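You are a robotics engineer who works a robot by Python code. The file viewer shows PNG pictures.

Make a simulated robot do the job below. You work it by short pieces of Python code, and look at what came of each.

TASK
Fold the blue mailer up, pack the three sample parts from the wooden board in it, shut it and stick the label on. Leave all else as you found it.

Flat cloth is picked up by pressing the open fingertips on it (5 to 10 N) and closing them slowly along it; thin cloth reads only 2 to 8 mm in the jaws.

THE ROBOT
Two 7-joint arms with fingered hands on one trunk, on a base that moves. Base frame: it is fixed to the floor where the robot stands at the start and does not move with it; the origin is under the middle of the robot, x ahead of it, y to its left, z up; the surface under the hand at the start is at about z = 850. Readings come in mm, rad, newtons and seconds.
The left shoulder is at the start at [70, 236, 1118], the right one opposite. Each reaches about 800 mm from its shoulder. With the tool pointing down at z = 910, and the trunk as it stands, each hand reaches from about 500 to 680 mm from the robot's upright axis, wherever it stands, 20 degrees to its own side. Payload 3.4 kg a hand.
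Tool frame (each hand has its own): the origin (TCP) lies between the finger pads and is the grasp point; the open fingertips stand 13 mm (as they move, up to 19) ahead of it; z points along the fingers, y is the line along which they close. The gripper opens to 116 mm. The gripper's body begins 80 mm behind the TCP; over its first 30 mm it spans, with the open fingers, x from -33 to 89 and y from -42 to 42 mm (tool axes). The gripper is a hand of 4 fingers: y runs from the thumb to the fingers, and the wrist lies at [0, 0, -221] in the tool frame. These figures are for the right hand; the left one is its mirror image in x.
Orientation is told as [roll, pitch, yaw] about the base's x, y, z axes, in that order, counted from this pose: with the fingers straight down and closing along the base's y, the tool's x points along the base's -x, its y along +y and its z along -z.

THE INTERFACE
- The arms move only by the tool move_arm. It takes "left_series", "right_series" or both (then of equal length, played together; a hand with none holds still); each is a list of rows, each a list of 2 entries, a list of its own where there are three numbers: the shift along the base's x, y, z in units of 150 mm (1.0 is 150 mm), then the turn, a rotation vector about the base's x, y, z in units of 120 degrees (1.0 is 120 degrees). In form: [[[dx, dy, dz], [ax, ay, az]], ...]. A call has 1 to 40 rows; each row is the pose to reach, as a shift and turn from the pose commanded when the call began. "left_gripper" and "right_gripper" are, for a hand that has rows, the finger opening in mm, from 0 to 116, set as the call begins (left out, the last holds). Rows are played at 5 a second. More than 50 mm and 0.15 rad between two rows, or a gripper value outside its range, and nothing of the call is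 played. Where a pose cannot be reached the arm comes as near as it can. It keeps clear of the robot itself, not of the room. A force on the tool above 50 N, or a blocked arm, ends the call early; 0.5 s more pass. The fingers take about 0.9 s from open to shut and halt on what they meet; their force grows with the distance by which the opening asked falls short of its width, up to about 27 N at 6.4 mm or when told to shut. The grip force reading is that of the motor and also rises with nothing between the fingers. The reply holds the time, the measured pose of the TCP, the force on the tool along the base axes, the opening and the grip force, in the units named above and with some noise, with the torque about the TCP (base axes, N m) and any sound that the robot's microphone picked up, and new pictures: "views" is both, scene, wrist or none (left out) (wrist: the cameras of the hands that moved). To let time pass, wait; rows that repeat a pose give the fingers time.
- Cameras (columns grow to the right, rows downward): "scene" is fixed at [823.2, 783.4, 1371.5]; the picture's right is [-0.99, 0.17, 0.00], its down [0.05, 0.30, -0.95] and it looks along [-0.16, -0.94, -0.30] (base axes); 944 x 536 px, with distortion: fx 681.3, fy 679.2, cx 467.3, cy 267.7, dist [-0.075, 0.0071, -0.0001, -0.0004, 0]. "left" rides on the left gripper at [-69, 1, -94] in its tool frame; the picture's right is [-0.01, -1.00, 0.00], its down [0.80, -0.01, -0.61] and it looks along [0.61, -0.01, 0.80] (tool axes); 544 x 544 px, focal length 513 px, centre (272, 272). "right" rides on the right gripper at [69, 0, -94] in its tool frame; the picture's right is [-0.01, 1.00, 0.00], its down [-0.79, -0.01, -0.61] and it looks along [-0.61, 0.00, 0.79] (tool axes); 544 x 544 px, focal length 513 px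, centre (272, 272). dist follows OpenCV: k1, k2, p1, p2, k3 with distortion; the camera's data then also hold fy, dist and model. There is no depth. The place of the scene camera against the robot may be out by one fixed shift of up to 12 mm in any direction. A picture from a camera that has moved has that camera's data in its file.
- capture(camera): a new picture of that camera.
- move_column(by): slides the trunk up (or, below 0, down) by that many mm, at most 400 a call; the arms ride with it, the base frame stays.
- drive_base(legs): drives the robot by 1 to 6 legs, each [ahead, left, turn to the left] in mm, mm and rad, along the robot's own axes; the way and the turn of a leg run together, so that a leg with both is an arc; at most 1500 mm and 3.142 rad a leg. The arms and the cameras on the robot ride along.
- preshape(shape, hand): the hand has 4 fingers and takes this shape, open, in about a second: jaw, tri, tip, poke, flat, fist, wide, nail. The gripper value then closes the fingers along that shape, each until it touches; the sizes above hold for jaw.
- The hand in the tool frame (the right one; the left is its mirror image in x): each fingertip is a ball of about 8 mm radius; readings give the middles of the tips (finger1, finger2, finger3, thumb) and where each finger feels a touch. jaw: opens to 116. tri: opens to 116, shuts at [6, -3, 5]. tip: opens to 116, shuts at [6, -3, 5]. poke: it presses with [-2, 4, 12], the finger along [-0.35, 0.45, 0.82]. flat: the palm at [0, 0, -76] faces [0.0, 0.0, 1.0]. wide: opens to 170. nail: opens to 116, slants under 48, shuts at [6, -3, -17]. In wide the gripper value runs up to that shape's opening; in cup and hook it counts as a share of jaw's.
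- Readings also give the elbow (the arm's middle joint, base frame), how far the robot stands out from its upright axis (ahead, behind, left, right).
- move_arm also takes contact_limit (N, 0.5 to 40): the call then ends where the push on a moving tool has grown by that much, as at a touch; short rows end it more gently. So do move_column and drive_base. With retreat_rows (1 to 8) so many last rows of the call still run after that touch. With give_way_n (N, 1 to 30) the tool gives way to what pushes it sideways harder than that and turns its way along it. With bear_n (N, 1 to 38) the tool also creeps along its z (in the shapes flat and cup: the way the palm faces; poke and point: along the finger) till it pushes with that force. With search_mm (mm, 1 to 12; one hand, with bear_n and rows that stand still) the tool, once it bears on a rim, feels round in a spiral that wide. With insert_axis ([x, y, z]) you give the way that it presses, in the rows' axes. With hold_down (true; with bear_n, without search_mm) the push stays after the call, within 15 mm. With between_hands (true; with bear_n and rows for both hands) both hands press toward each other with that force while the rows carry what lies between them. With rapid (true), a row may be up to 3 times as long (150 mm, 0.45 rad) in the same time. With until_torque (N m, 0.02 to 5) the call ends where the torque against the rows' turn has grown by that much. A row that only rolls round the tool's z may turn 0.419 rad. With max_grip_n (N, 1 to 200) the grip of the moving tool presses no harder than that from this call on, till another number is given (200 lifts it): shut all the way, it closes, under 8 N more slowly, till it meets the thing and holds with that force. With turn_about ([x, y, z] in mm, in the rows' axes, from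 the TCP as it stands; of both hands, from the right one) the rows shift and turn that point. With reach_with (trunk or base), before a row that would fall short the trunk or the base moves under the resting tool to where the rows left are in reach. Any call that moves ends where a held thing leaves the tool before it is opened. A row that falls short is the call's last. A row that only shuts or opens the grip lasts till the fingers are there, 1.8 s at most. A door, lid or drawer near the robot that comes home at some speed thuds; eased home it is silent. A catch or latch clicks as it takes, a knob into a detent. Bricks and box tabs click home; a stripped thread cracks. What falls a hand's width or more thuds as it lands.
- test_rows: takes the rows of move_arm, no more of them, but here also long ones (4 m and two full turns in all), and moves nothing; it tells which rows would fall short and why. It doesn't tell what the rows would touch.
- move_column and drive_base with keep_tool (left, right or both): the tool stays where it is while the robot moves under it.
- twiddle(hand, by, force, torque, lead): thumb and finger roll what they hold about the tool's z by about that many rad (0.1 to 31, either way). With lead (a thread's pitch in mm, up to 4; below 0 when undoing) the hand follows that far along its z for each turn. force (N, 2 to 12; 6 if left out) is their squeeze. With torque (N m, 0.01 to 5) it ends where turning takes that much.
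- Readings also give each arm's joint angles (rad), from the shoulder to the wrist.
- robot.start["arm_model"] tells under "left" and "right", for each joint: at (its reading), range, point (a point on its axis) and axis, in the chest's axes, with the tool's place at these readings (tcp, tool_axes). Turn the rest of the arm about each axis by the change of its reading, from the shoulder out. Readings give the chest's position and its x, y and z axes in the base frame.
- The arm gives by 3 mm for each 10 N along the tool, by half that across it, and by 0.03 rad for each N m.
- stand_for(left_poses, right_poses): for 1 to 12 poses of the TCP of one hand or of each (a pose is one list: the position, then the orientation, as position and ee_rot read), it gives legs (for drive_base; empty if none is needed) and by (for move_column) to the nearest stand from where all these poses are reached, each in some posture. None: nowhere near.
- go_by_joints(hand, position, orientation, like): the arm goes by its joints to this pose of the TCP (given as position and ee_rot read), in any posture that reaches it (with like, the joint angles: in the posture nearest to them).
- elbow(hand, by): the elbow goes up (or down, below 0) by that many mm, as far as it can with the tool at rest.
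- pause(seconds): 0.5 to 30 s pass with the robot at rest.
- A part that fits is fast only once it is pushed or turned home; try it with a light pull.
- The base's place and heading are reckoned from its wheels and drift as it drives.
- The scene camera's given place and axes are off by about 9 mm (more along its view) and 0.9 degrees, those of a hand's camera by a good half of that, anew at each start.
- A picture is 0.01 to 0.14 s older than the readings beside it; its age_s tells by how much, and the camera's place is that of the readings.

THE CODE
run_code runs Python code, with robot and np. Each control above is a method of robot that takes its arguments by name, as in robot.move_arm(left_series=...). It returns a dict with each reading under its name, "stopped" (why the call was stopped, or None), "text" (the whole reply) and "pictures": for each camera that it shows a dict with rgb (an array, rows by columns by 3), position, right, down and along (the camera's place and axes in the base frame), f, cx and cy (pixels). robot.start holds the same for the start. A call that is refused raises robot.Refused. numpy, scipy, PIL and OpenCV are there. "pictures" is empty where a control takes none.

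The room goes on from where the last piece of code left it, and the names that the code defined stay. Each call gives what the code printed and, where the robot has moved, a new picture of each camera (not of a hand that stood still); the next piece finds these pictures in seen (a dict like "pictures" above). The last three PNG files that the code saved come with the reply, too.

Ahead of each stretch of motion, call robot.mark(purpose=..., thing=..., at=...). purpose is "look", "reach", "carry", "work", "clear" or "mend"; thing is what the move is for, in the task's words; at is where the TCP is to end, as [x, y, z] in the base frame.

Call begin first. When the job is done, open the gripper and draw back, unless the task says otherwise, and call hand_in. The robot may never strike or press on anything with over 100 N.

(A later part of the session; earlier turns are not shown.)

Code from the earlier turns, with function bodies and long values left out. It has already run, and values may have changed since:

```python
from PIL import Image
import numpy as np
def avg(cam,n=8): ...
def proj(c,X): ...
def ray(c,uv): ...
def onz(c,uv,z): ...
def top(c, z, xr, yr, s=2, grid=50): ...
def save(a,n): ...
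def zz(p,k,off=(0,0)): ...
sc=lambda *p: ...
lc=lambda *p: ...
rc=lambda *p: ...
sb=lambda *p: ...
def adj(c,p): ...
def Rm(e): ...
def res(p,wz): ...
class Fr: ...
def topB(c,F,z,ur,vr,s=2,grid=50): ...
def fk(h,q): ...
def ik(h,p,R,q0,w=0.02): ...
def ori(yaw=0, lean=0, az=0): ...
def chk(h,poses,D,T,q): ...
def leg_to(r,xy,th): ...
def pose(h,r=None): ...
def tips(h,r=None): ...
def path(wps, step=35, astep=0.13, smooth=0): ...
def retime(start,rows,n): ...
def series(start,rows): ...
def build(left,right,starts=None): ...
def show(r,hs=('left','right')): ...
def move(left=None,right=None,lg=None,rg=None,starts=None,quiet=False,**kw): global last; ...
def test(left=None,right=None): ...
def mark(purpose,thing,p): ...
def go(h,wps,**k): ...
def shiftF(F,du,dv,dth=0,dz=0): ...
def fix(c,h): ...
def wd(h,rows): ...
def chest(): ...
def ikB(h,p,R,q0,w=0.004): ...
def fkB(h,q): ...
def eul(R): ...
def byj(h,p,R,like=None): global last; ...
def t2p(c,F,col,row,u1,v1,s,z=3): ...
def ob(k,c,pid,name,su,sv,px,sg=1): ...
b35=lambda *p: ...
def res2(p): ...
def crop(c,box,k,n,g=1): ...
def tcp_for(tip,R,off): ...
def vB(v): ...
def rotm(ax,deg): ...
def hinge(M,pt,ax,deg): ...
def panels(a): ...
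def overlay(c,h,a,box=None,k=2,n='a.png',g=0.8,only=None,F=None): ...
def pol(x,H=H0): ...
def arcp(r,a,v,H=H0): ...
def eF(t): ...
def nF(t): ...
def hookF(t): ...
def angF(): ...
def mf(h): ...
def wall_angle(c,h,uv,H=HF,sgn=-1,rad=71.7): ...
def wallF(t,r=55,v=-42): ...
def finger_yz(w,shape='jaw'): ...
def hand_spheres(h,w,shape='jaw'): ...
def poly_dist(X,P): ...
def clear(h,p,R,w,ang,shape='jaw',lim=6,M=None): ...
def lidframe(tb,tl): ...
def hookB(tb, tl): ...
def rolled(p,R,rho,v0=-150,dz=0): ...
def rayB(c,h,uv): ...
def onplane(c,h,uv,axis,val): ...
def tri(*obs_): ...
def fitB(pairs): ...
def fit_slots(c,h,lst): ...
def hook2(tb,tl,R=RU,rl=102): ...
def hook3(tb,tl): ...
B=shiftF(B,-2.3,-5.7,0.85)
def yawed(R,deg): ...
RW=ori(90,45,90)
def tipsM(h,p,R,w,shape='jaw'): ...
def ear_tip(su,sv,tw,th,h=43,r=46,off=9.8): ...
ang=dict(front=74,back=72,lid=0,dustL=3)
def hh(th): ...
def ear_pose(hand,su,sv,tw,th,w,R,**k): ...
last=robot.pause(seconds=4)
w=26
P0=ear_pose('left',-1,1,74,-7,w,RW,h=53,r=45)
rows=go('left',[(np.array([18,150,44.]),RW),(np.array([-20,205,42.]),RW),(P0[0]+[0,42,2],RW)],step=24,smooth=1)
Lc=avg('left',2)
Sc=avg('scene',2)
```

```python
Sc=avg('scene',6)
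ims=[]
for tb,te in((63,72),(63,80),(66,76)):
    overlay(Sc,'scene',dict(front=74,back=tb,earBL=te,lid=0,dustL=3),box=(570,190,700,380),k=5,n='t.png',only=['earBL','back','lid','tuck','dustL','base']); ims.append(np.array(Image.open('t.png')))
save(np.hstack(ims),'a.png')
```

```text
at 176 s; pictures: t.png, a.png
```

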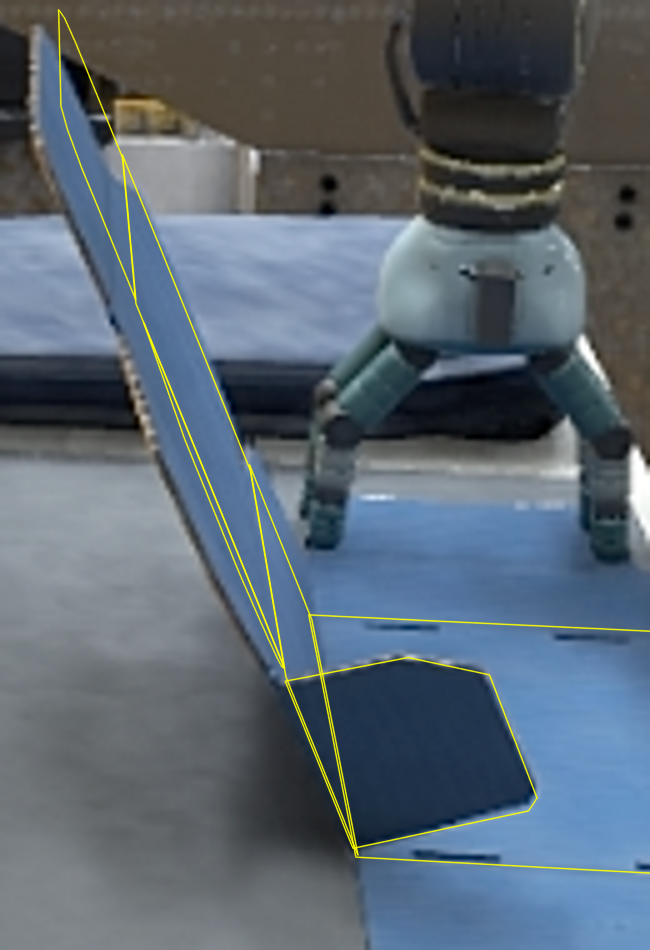

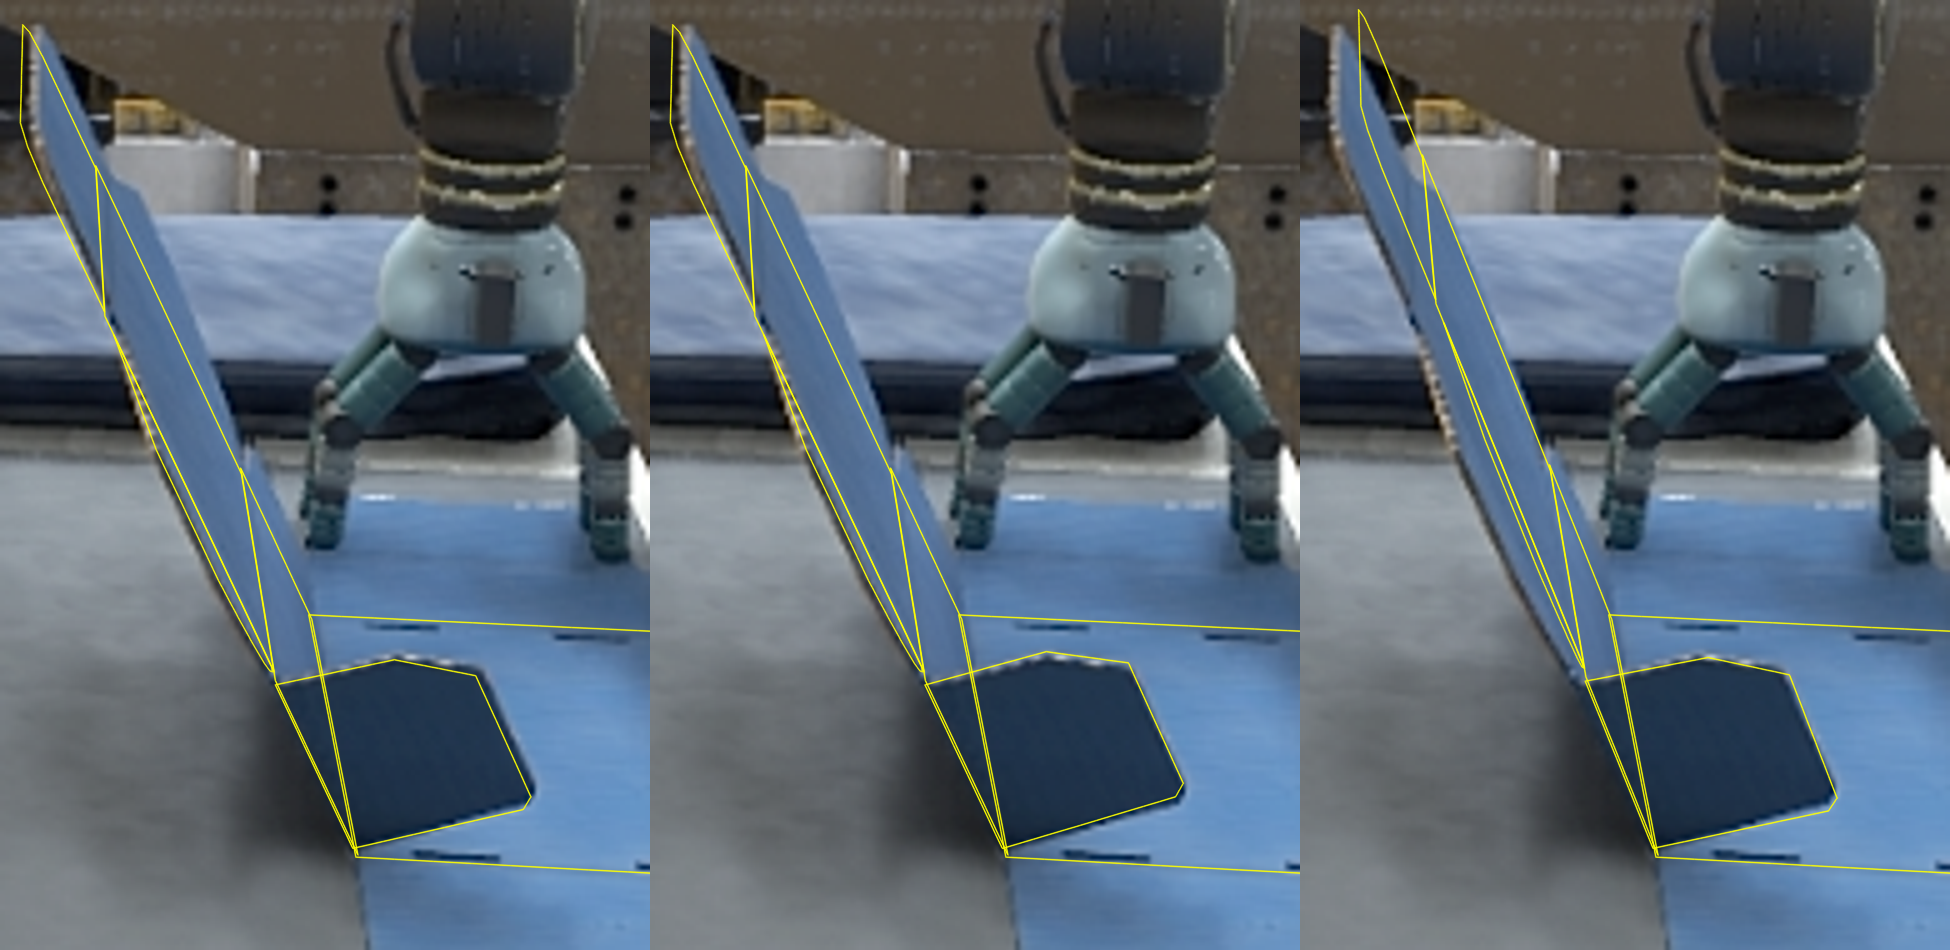

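```python
ang=dict(front=74,back=64,earBL=76,lid=0,dustL=3)
rows=[(P0[0]+[-1.5,20,1],RW),(P0[0]+[-1.5,2,0],RW)]+[ear_pose('left',-1,1,74,th,w,yawed(RW,8*np.clip(th/90,0,1)),h=hh(th)-2*(th>80),r=44) for th in(0,18,36,54,72,88,103,117,130,141)]
mark('work','left front ear of the mailer',rows[-1][0])
move(rows)
last=robot.pause(seconds=2); print(mf('left'))
Lc=avg('left',2); Sc=avg('scene',2)
overlay(Lc,'left',{**ang,'earFL':135,'front':66},k=1.8,n='b.png',only=['earFL','back','base','front']); overlay(Sc,'scene',{**ang,'earFL':135,'front':66},box=(560,180,860,460),k=4,n='a.png')
```

```text
t 178.9 stopped None
  left [-30.7 101.9  38.1] z [ 0.09 -0.7  -0.7 ] y [-0.99 -0.14  0.  ] F [1.4 0.8 0.5] w 25.4 g 0.1 q [ 0.6   1.38 -1.38  2.25 -1.55  0.46  0.64]
  | left_touch: [-, [23.2, 26.1, 8.0], -, -]
  | right_still pressing with: 22
  | right_touch: [[18.9, 63.5, 10.8], [-18.3, 64.8, 11.0], [-19.3, -60.3, 10.1], [18.5, -60.1, 11.2]]
  | left joints allow a turn about the tool's z of: [3.665, -2.269]
  | stops so far: 1, the hardest at 54 N
[0.4 0.4 0.5]
at 181 s; pictures: scene, left, b.png, a.png
```

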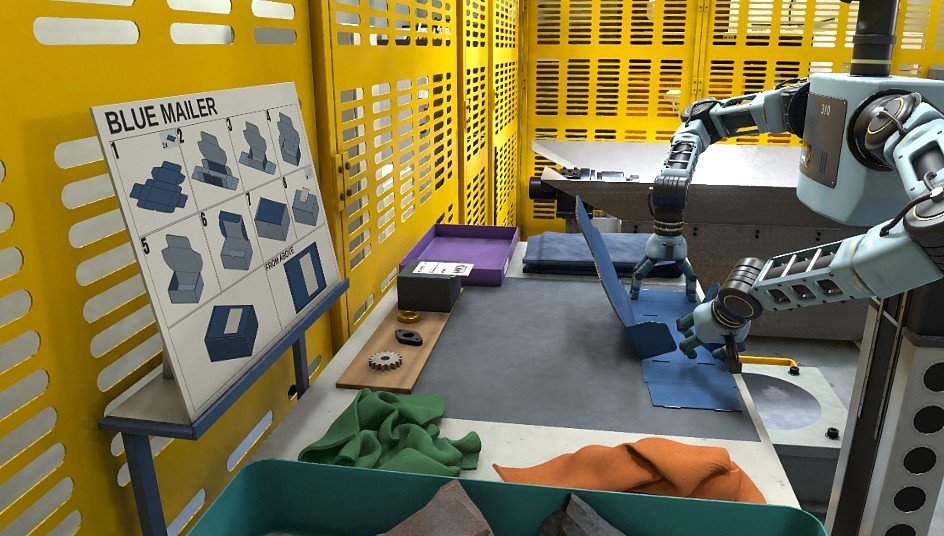

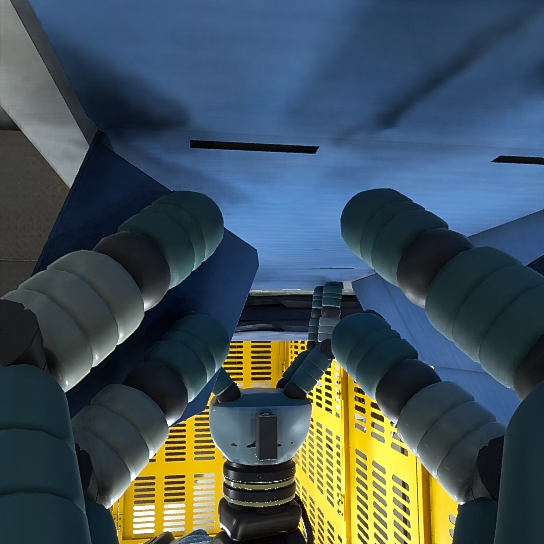

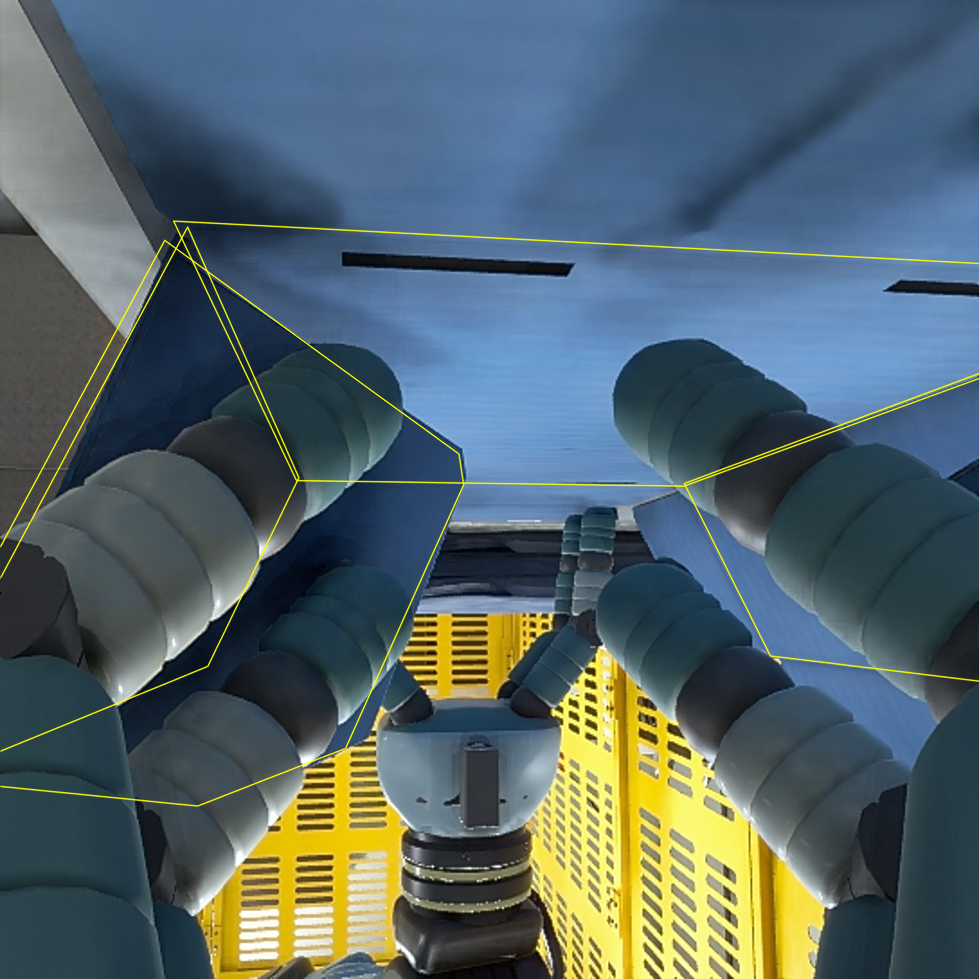

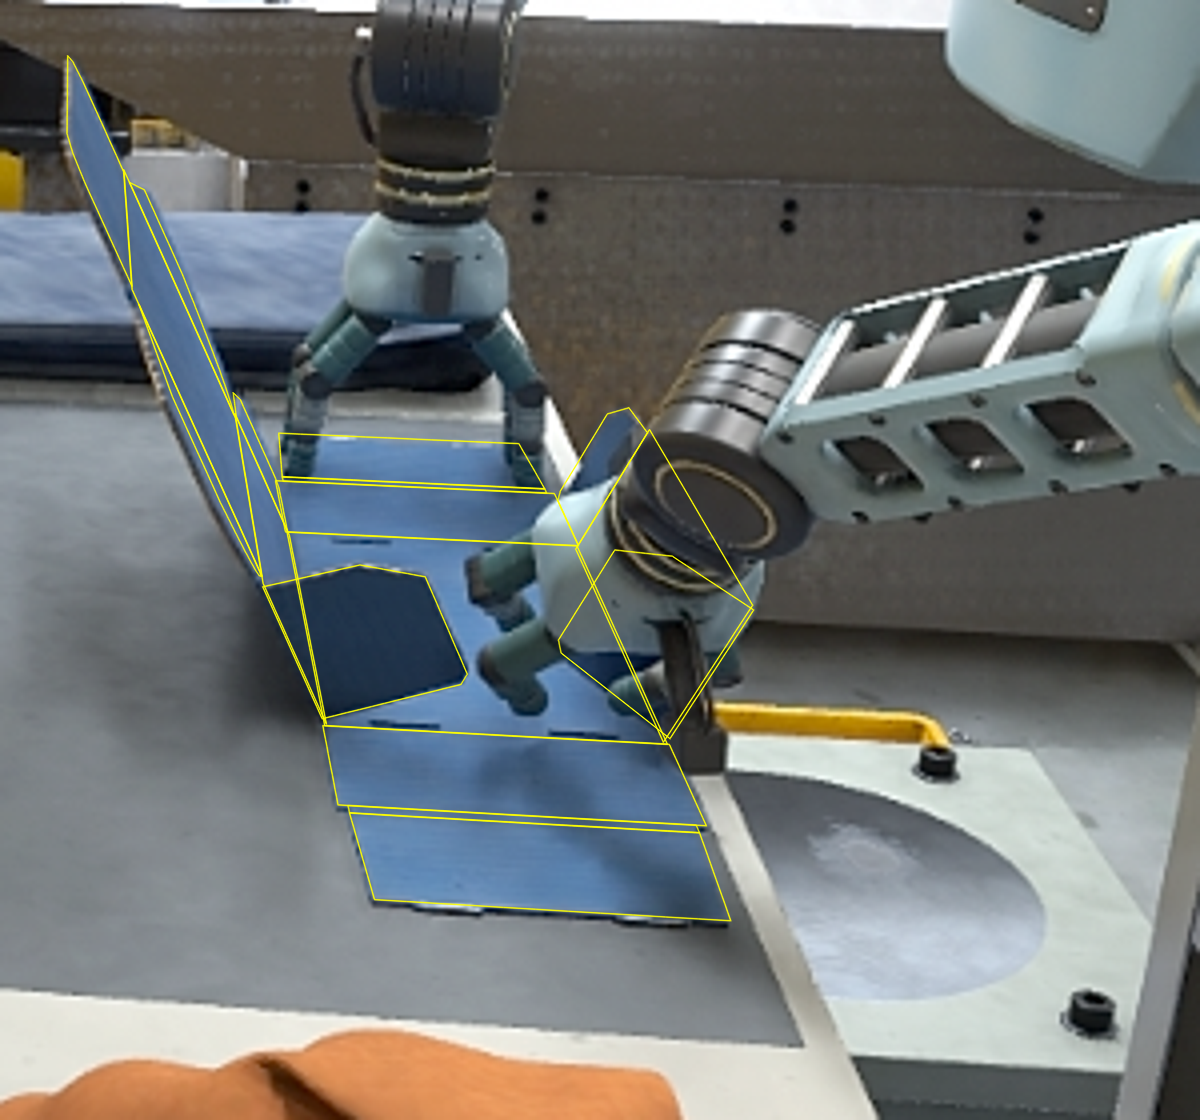

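```python
last=robot.pause(seconds=28); print(mf('left'))
rows=go('left',[(np.array([-18,135,42.]),yawed(RW,8)),(np.array([-8,175,48.]),yawed(RW,5)),(np.array([0,215,60.]),RW)],step=22,smooth=1)
mark('clear','left front ear of the mailer',rows[-1][0])
move(rows)
Lc=avg('left',3); Sc=avg('scene',5)
a2={**ang,'earFL':76,'front':66}
overlay(Lc,'left',a2,k=1.8,n='b.png',only=['earFL','earBL','back','base','front']); overlay(Sc,'scene',a2,box=(560,180,860,460),k=4,n='a.png')
```

```text
[0.4 0.4 0.2]
t 211.0 stopped None
  left [ -0.5 215.6  60. ] z [ 0.01 -0.71 -0.71] y [-1. -0. -0.] F [ 0.2 -0.8 -0.3] w 25.4 g 0.0 q [ 0.62  1.55 -1.25  2.   -0.91  0.8  -0.08]
  | right_still pressing with: 22
  | right_touch: [[18.9, 63.5, 11.1], [-18.1, 65.2, 10.4], [-18.7, -59.7, 11.0], [17.3, -60.1, 9.9]]
  | left joints allow a turn about the tool's z of: [2.793, -2.967]
  | stops so far: 1, the hardest at 54 N
at 211 s; pictures: scene, left, b.png, a.png
```

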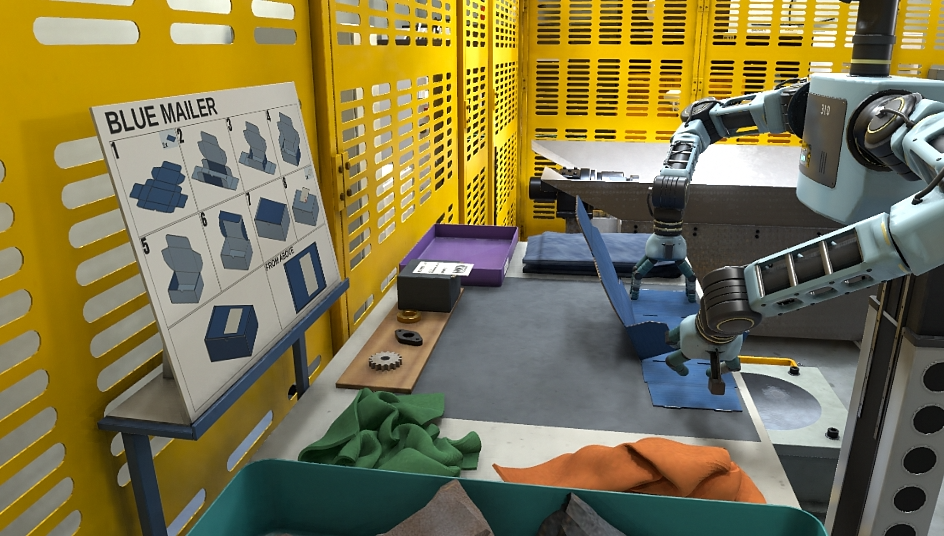

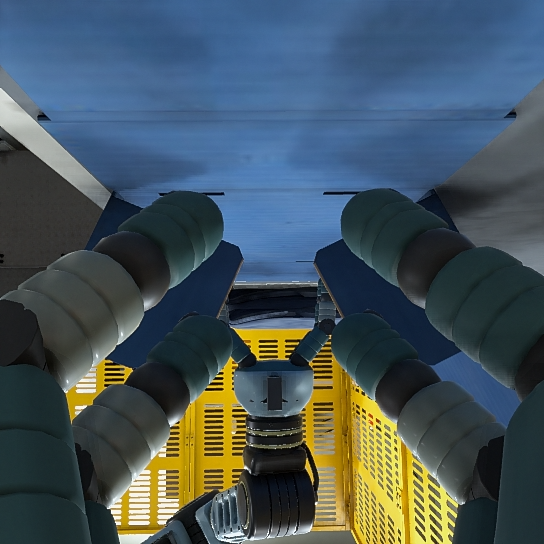

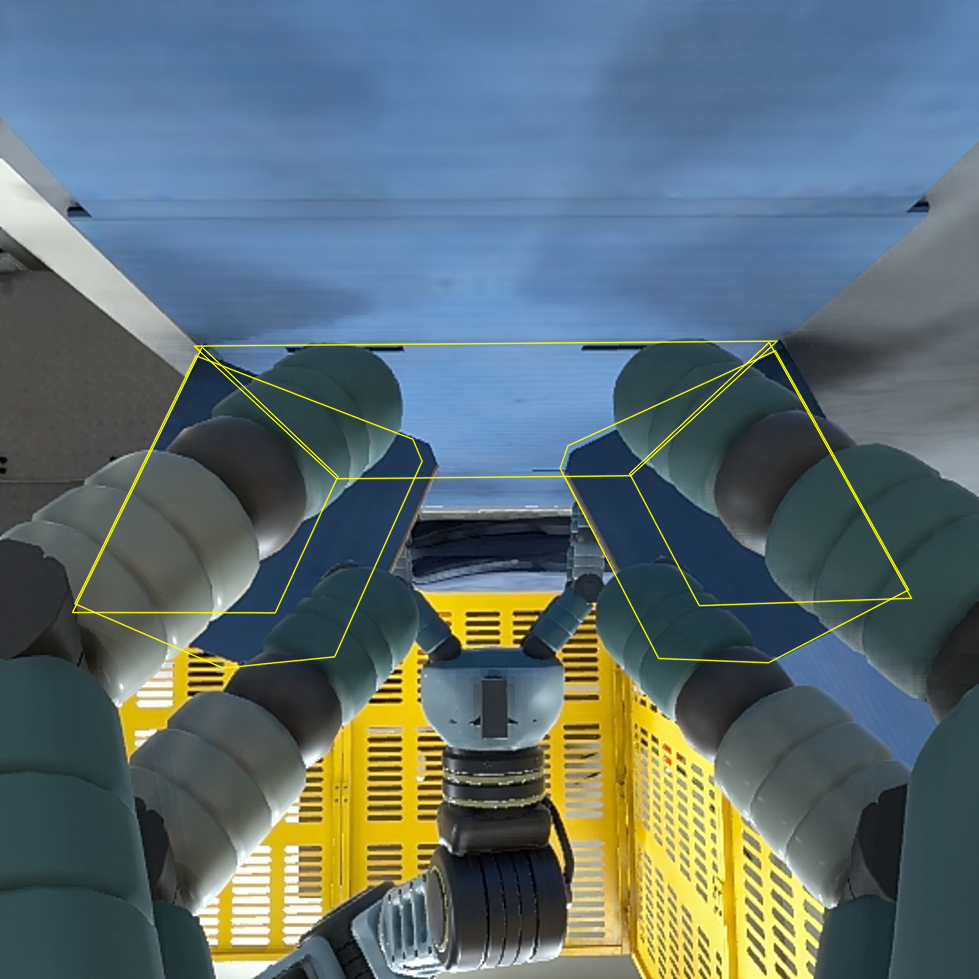

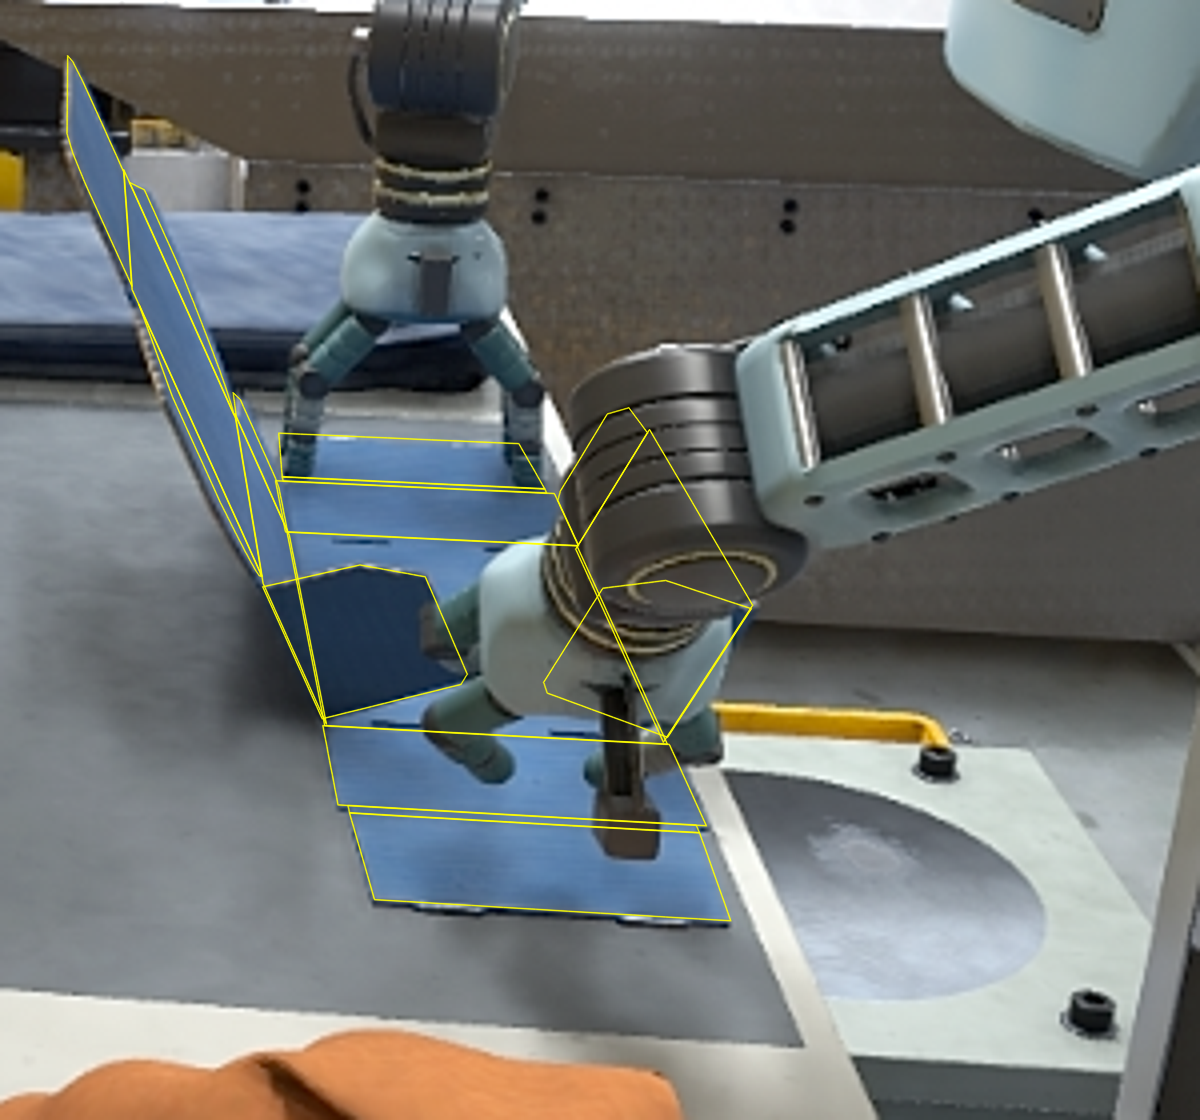

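```python
from scipy.optimize import least_squares
crop(Lc,(60,170,480,400),4,'a.png',0.6)
def fit_ear(c,h,name,wall,pts,x0=(66,80)):
    cc=fix(c,h)
    def f(x):
        P=panels({wall:x[0],name:x[1]})[name]
        return np.concatenate([proj(cc,B.w(P[[i]]))[0]-np.array(uv) for i,uv in pts])
    r=least_squares(f,x0); print(name,r.x.round(1),r.fun.round(1))
fit_ear(Lc,'left','earFL','front',[(1,(238,246)),(2,(243,259)),(4,(132,368))])
fit_ear(Lc,'left','earBL','back',[(1,(317,249)),(2,(313,262)),(4,(432,364))])
```

```text
earFL [67.2 86. ] [-2.8  0.8 -2.3 -0.3  2.4  1.9]
earBL [62.8 75. ] [ 0.4  0.1  0.4 -0.3 -0.5  3.9]
at 211 s; pictures: a.png
```

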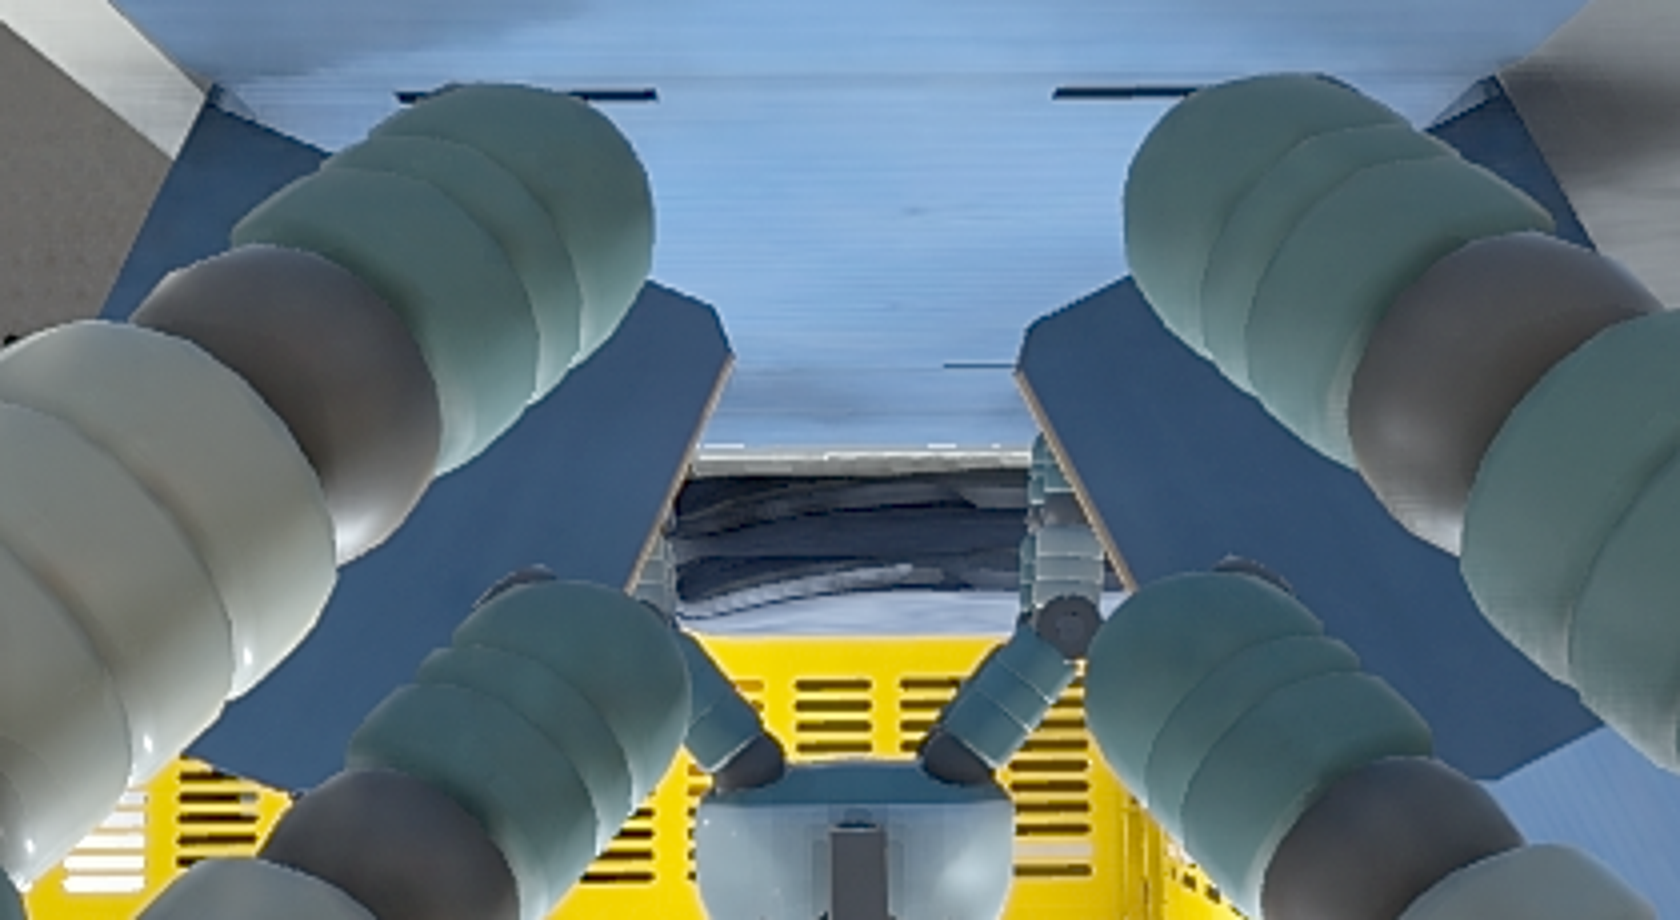

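```python
ang=dict(front=67,back=63,earBL=75,earFL=86,lid=0,dustL=3)
def earframe(su,sv,tw,th):
    t=np.radians(tw); up=np.array([su*np.cos(t),0,np.sin(t)]); nin=np.array([-su*np.sin(t),0,np.cos(t)]); Vv=np.array([0,sv,0.])
    a=np.radians(th); return np.array([su*72.2,sv*110.4,1.1]),up,np.cos(a)*Vv+np.sin(a)*nin,np.sin(a)*Vv-np.cos(a)*nin
def eargrip(tw,th,l=34,h=50,tilt=43,back=0,su=1,sv=1,hand='left'):
    o,up,e,no=earframe(su,sv,tw,th); t=np.radians(tilt); z=-(np.cos(t)*up+np.sin(t)*e); x=(np.cos(t)*e-np.sin(t)*up)*(-1 if hand=='left' else 1)
    return o+l*e+h*up-back*z,np.array([x,np.cross(z,x),z]).T
seq=[(63,75,60,30),(63,75,30,30),(63,75,0,30),(63,75,0,3),(75,40,0,3),(85,10,0,3),(90,-8,0,3),(110,-10,0,3),(125,-10,0,3),(136,-10,0,3)]
for tw,th,bk,w in seq:
    P=eargrip(tw,th,back=bk); d=clear('left',*P,w,{**ang,'back':tw,'earBL':th}); print(tw,th,P[0].round(),P[1][:,2].round(2),wd('left',[P]),{k:v for k,v in d.items() if not(w<5 and k.endswith('earBL') and v>-1.5)})
print('right vs lid',clear('right',*pose('right'),104,{**ang,'back':136,'earBL':-5}))
ap=go('left',[(np.array([20,175,120.]),rotm((0,0,1),35)@ori(90,25,90)),eargrip(63,75,back=60)],smooth=1)
for p,R in ap: print(p.round(),clear('left',p,R,30,ang))
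test(ap+[eargrip(tw,th,back=bk) for tw,th,bk,w in seq[1:]])
def ptgrip(tw,th,thh,l=50,h=45,tilt=8):
    o,up,e,no=earframe(1,1,tw,th); pt=o+l*e+h*up; _,R=eargrip(tw,thh,tilt=tilt); return pt-R@np.array([19,0,5.]),R
for th,thh in((90,88),(110,98),(135,110)):
    P=ptgrip(88,th,thh); print(th,P[0].round(),clear('left',*P,6,{**ang,'back':88,'earBL':th}))
test([eargrip(88,40),ptgrip(88,90,88),ptgrip(88,135,110)])
```

```text
63 75 [ 50. 130. 118.] [ 0.25 -0.18 -0.95] [272.] {}
63 75 [ 58. 124.  89.] [ 0.25 -0.18 -0.95] [289.] {}
63 75 [ 66. 119.  61.] [ 0.25 -0.18 -0.95] [309.] {}
63 75 [ 66. 119.  61.] [ 0.25 -0.18 -0.95] [309.] {}
75 40 [ 64. 136.  55.] [ 0.23 -0.52 -0.82] [326.] {}
85 10 [ 71. 144.  51.] [ 0.05 -0.67 -0.74] [383.] {'box/dustL': 5.9}
90 -8 [ 77. 144.  51.] [-0.09 -0.68 -0.73] [417.] {}
110 -10 [ 61. 144.  50.] [ 0.14 -0.67 -0.73] [361.] {}
125 -10 [ 48. 144.  45.] [ 0.32 -0.67 -0.67] [331.] {}
136 -10 [ 40. 144.  40.] [ 0.44 -0.67 -0.59] [322.] {}
right vs lid {'tht/innerR': -3.3, 'f3t/innerR': -3.2, 'f1t/innerR': -3.0, 'f2t/innerR': -2.9, 'f2t/stripR': -2.7, 'f3t/stripR': -2.3, 'tht/table': 0.0, 'f3t/table': 0.1, 'f1t/table': 0.3, 'f2t/table': 0.4, 'f2t/sideR': 1.2, 'f3t/sideR': 2.4, 'f3l/innerR': 3.7, 'thl/innerR': 3.7, 'f1l/innerR': 3.9, 'f2l/innerR': 4.0, 'f2l/stripR': 4.1, 'f3l/stripR': 4.2}
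[  3. 209.  70.] {}
[  7. 202.  81.] {}
[ 10. 195.  91.] {}
[ 14. 188. 101.] {}
[ 17. 181. 111.] {}
[ 21. 174. 118.] {}
[ 26. 166. 120.] {}
[ 31. 159. 119.] {}
[ 36. 152. 119.] {}
[ 41. 144. 118.] {}
[ 45. 137. 118.] {}
[ 50. 130. 118.] {}
TEST every row is in reach
left fingertips at the last pose, as now bent (base frame): [[339.0, -155.0, 866.0], [310.0, -175.0, 880.0], [335.0, -191.0, 910.0], [364.0, -172.0, 895.0]]
90 [  4. 111.  51.] {'tht/earFL': 0.4, 'f2t/earBL': 0.8, 'f3t/earBL': 3.0, 'f1t/earFL': 4.5, 'f2l/earBL': 5.0, 'thl/earFL': 5.1}
110 [ 8. 91. 51.] {'thl/earFL': -1.6, 'f2t/earBL': 0.6, 'f3t/earBL': 2.8, 'f2l/earBL': 4.6}
135 [20. 68. 50.] {'f2t/earBL': -0.2, 'f3t/earBL': 2.0, 'f2l/earBL': 3.3}
TEST every row is in reach
left fingertips at the last pose, as now bent (base frame): [[274.0, -256.0, 895.0], [312.0, -255.0, 898.0], [312.0, -213.0, 898.0], [274.0, -214.0, 894.0]]
at 211 s; pictures: scene
```

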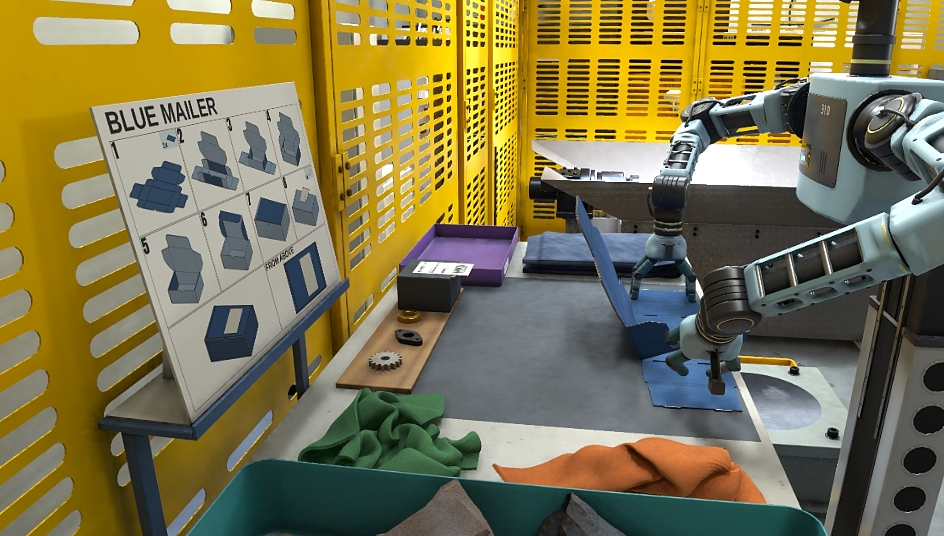

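```python
ap=go('left',[(np.array([20,175,118.]),rotm((0,0,1),40)@ori(90,25,90)),eargrip(63,75,back=52),eargrip(63,75,back=30)],smooth=1,astep=0.14)
print([clear('left',p,R,30,ang) for p,R in ap])
mark('reach','left back ear of the mailer',eargrip(63,75)[0])
move(ap,lg=30)
Lc=avg('left',3); overlay(Lc,'left',ang,k=1.8,n='b.png',only=['earFL','earBL','back','base','front','sideL'])
```

```text
[{}, {}, {}, {}, {}, {}, {}, {}, {}, {}, {}]
t 213.7 stopped None
  left [ 58.4 123.6  89.3] z [ 0.25 -0.18 -0.95] y [-0.23 -0.97  0.12] F [ 0.7  0.5 -0.2] w 29.0 g 0.1 q [ 0.86  1.07 -1.23  2.31 -2.19  1.31  2.57]
  | right_still pressing with: 22
  | right_touch: [[18.4, 64.4, 10.7], [-19.1, 59.7, 10.5], [-18.9, -59.3, 12.0], [18.0, -60.6, 10.4]]
  | left joints allow a turn about the tool's z of: [5.76, -1.222]
  | stops so far: 1, the hardest at 54 N
at 214 s; pictures: scene, left, b.png
```

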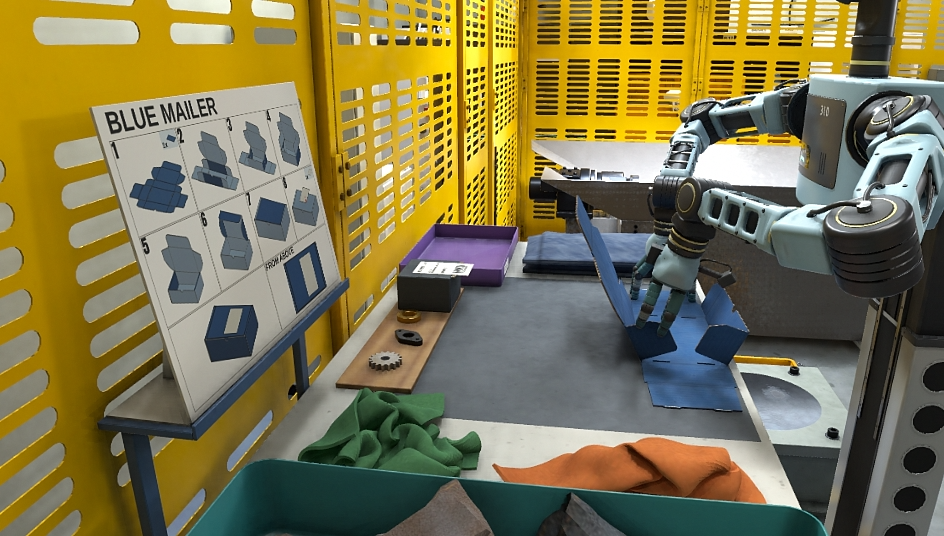

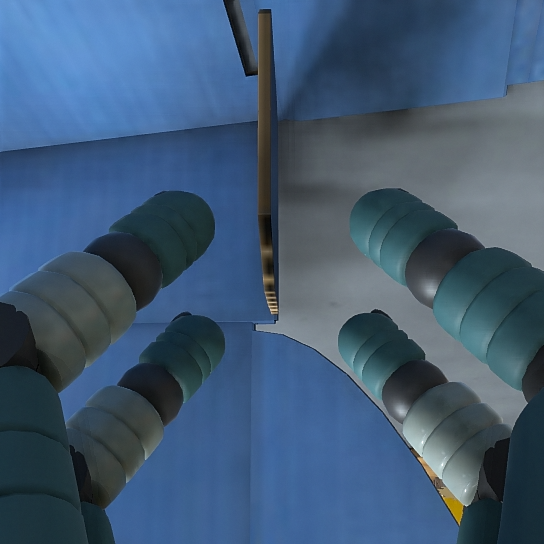

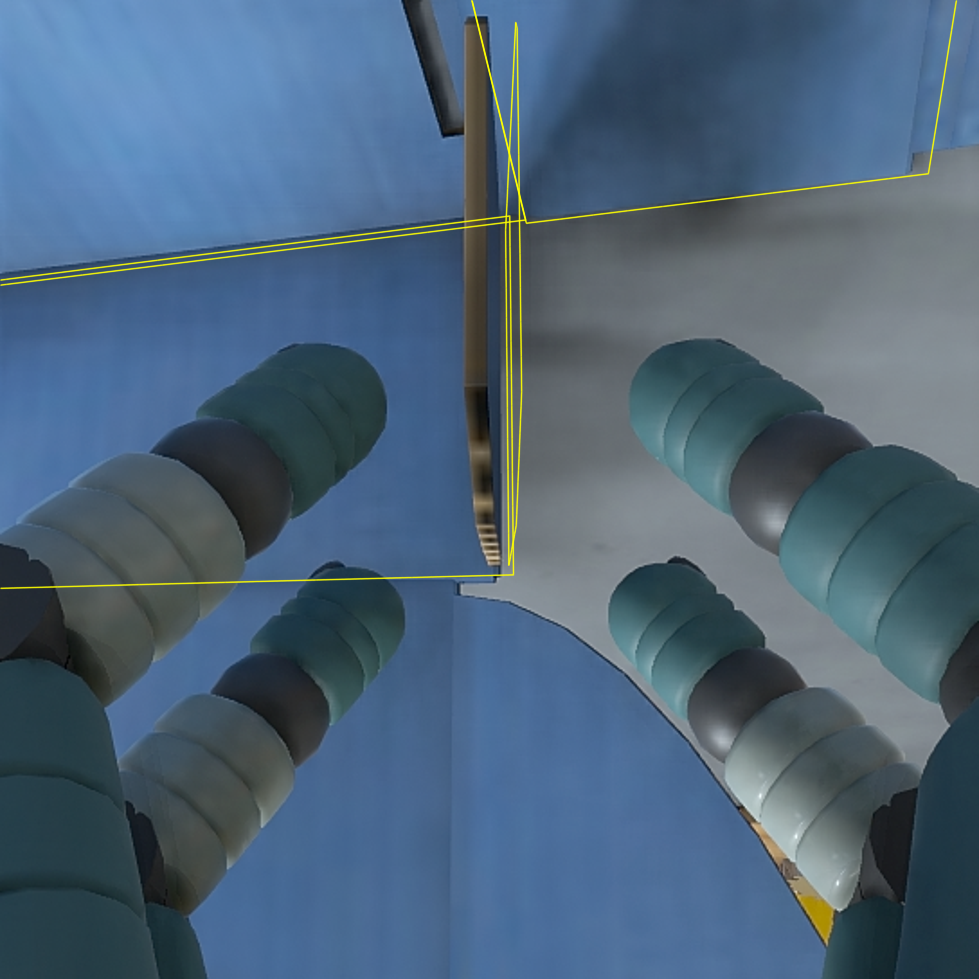

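```python
B=shiftF(B,-0.5,-2.0,0)
move([eargrip(63,76,back=15),eargrip(63,76)],quiet=True)
mark('work','back wall of the mailer',eargrip(136,-10)[0])
move([eargrip(63,76)]*2,lg=3.5)
rows=path([pose('left'),eargrip(66,66),eargrip(72,48),eargrip(79,28),eargrip(85,9),eargrip(89,-10)],astep=0.11)
move(rows)
Lc=avg('left',2); Sc=avg('scene',2); a2={**ang,'back':89,'earBL':0}
overlay(Lc,'left',a2,k=1.8,n='b.png',only=['earFL','earBL','back','base','front','sideL']); overlay(Sc,'scene',a2,box=(560,180,860,460),k=4,n='a.png')
```

```text
t 215.7 stopped None
  left [ 67.6 117.9  60.1] z [ 0.26 -0.17 -0.95] y [-0.22 -0.97  0.12] F [-1.2  0.1  0.3] w 4.9 g 0.0 q [ 0.82  1.01 -1.26  2.23 -2.27  1.28  2.58]
  | right_still pressing with: 22
  | right_touch: [[18.4, 64.2, 10.6], [-17.8, 64.5, 11.2], [-18.4, -59.6, 11.2], [19.0, -60.6, 11.1]]
  | left joints allow a turn about the tool's z of: [6.109, -1.222]
  | stops so far: 1, the hardest at 54 N
t 219.3 stopped None
  left [ 79.1 144.6  52.4] z [-0.13 -0.67 -0.73] y [-0.98  0.17  0.01] F [ 0.3  0.4 -0.3] w 2.8 g 0.1 q [ 0.77  1.08 -1.17  1.71 -1.2   1.08  0.15]
  | left_touch: [[-18.7, 2.0, 5.4], -, [19.6, -1.8, 5.1], -]
  | right_still pressing with: 22
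  | right_touch: [[18.7, 65.2, 10.5], [-20.0, 64.6, 10.6], [-19.4, -60.5, 11.2], [17.8, -60.3, 10.6]]
  | left joints allow a turn about the tool's z of: [3.142, -2.967]
  | stops so far: 1, the hardest at 54 N
at 219 s; pictures: scene, left, b.png, a.png
```

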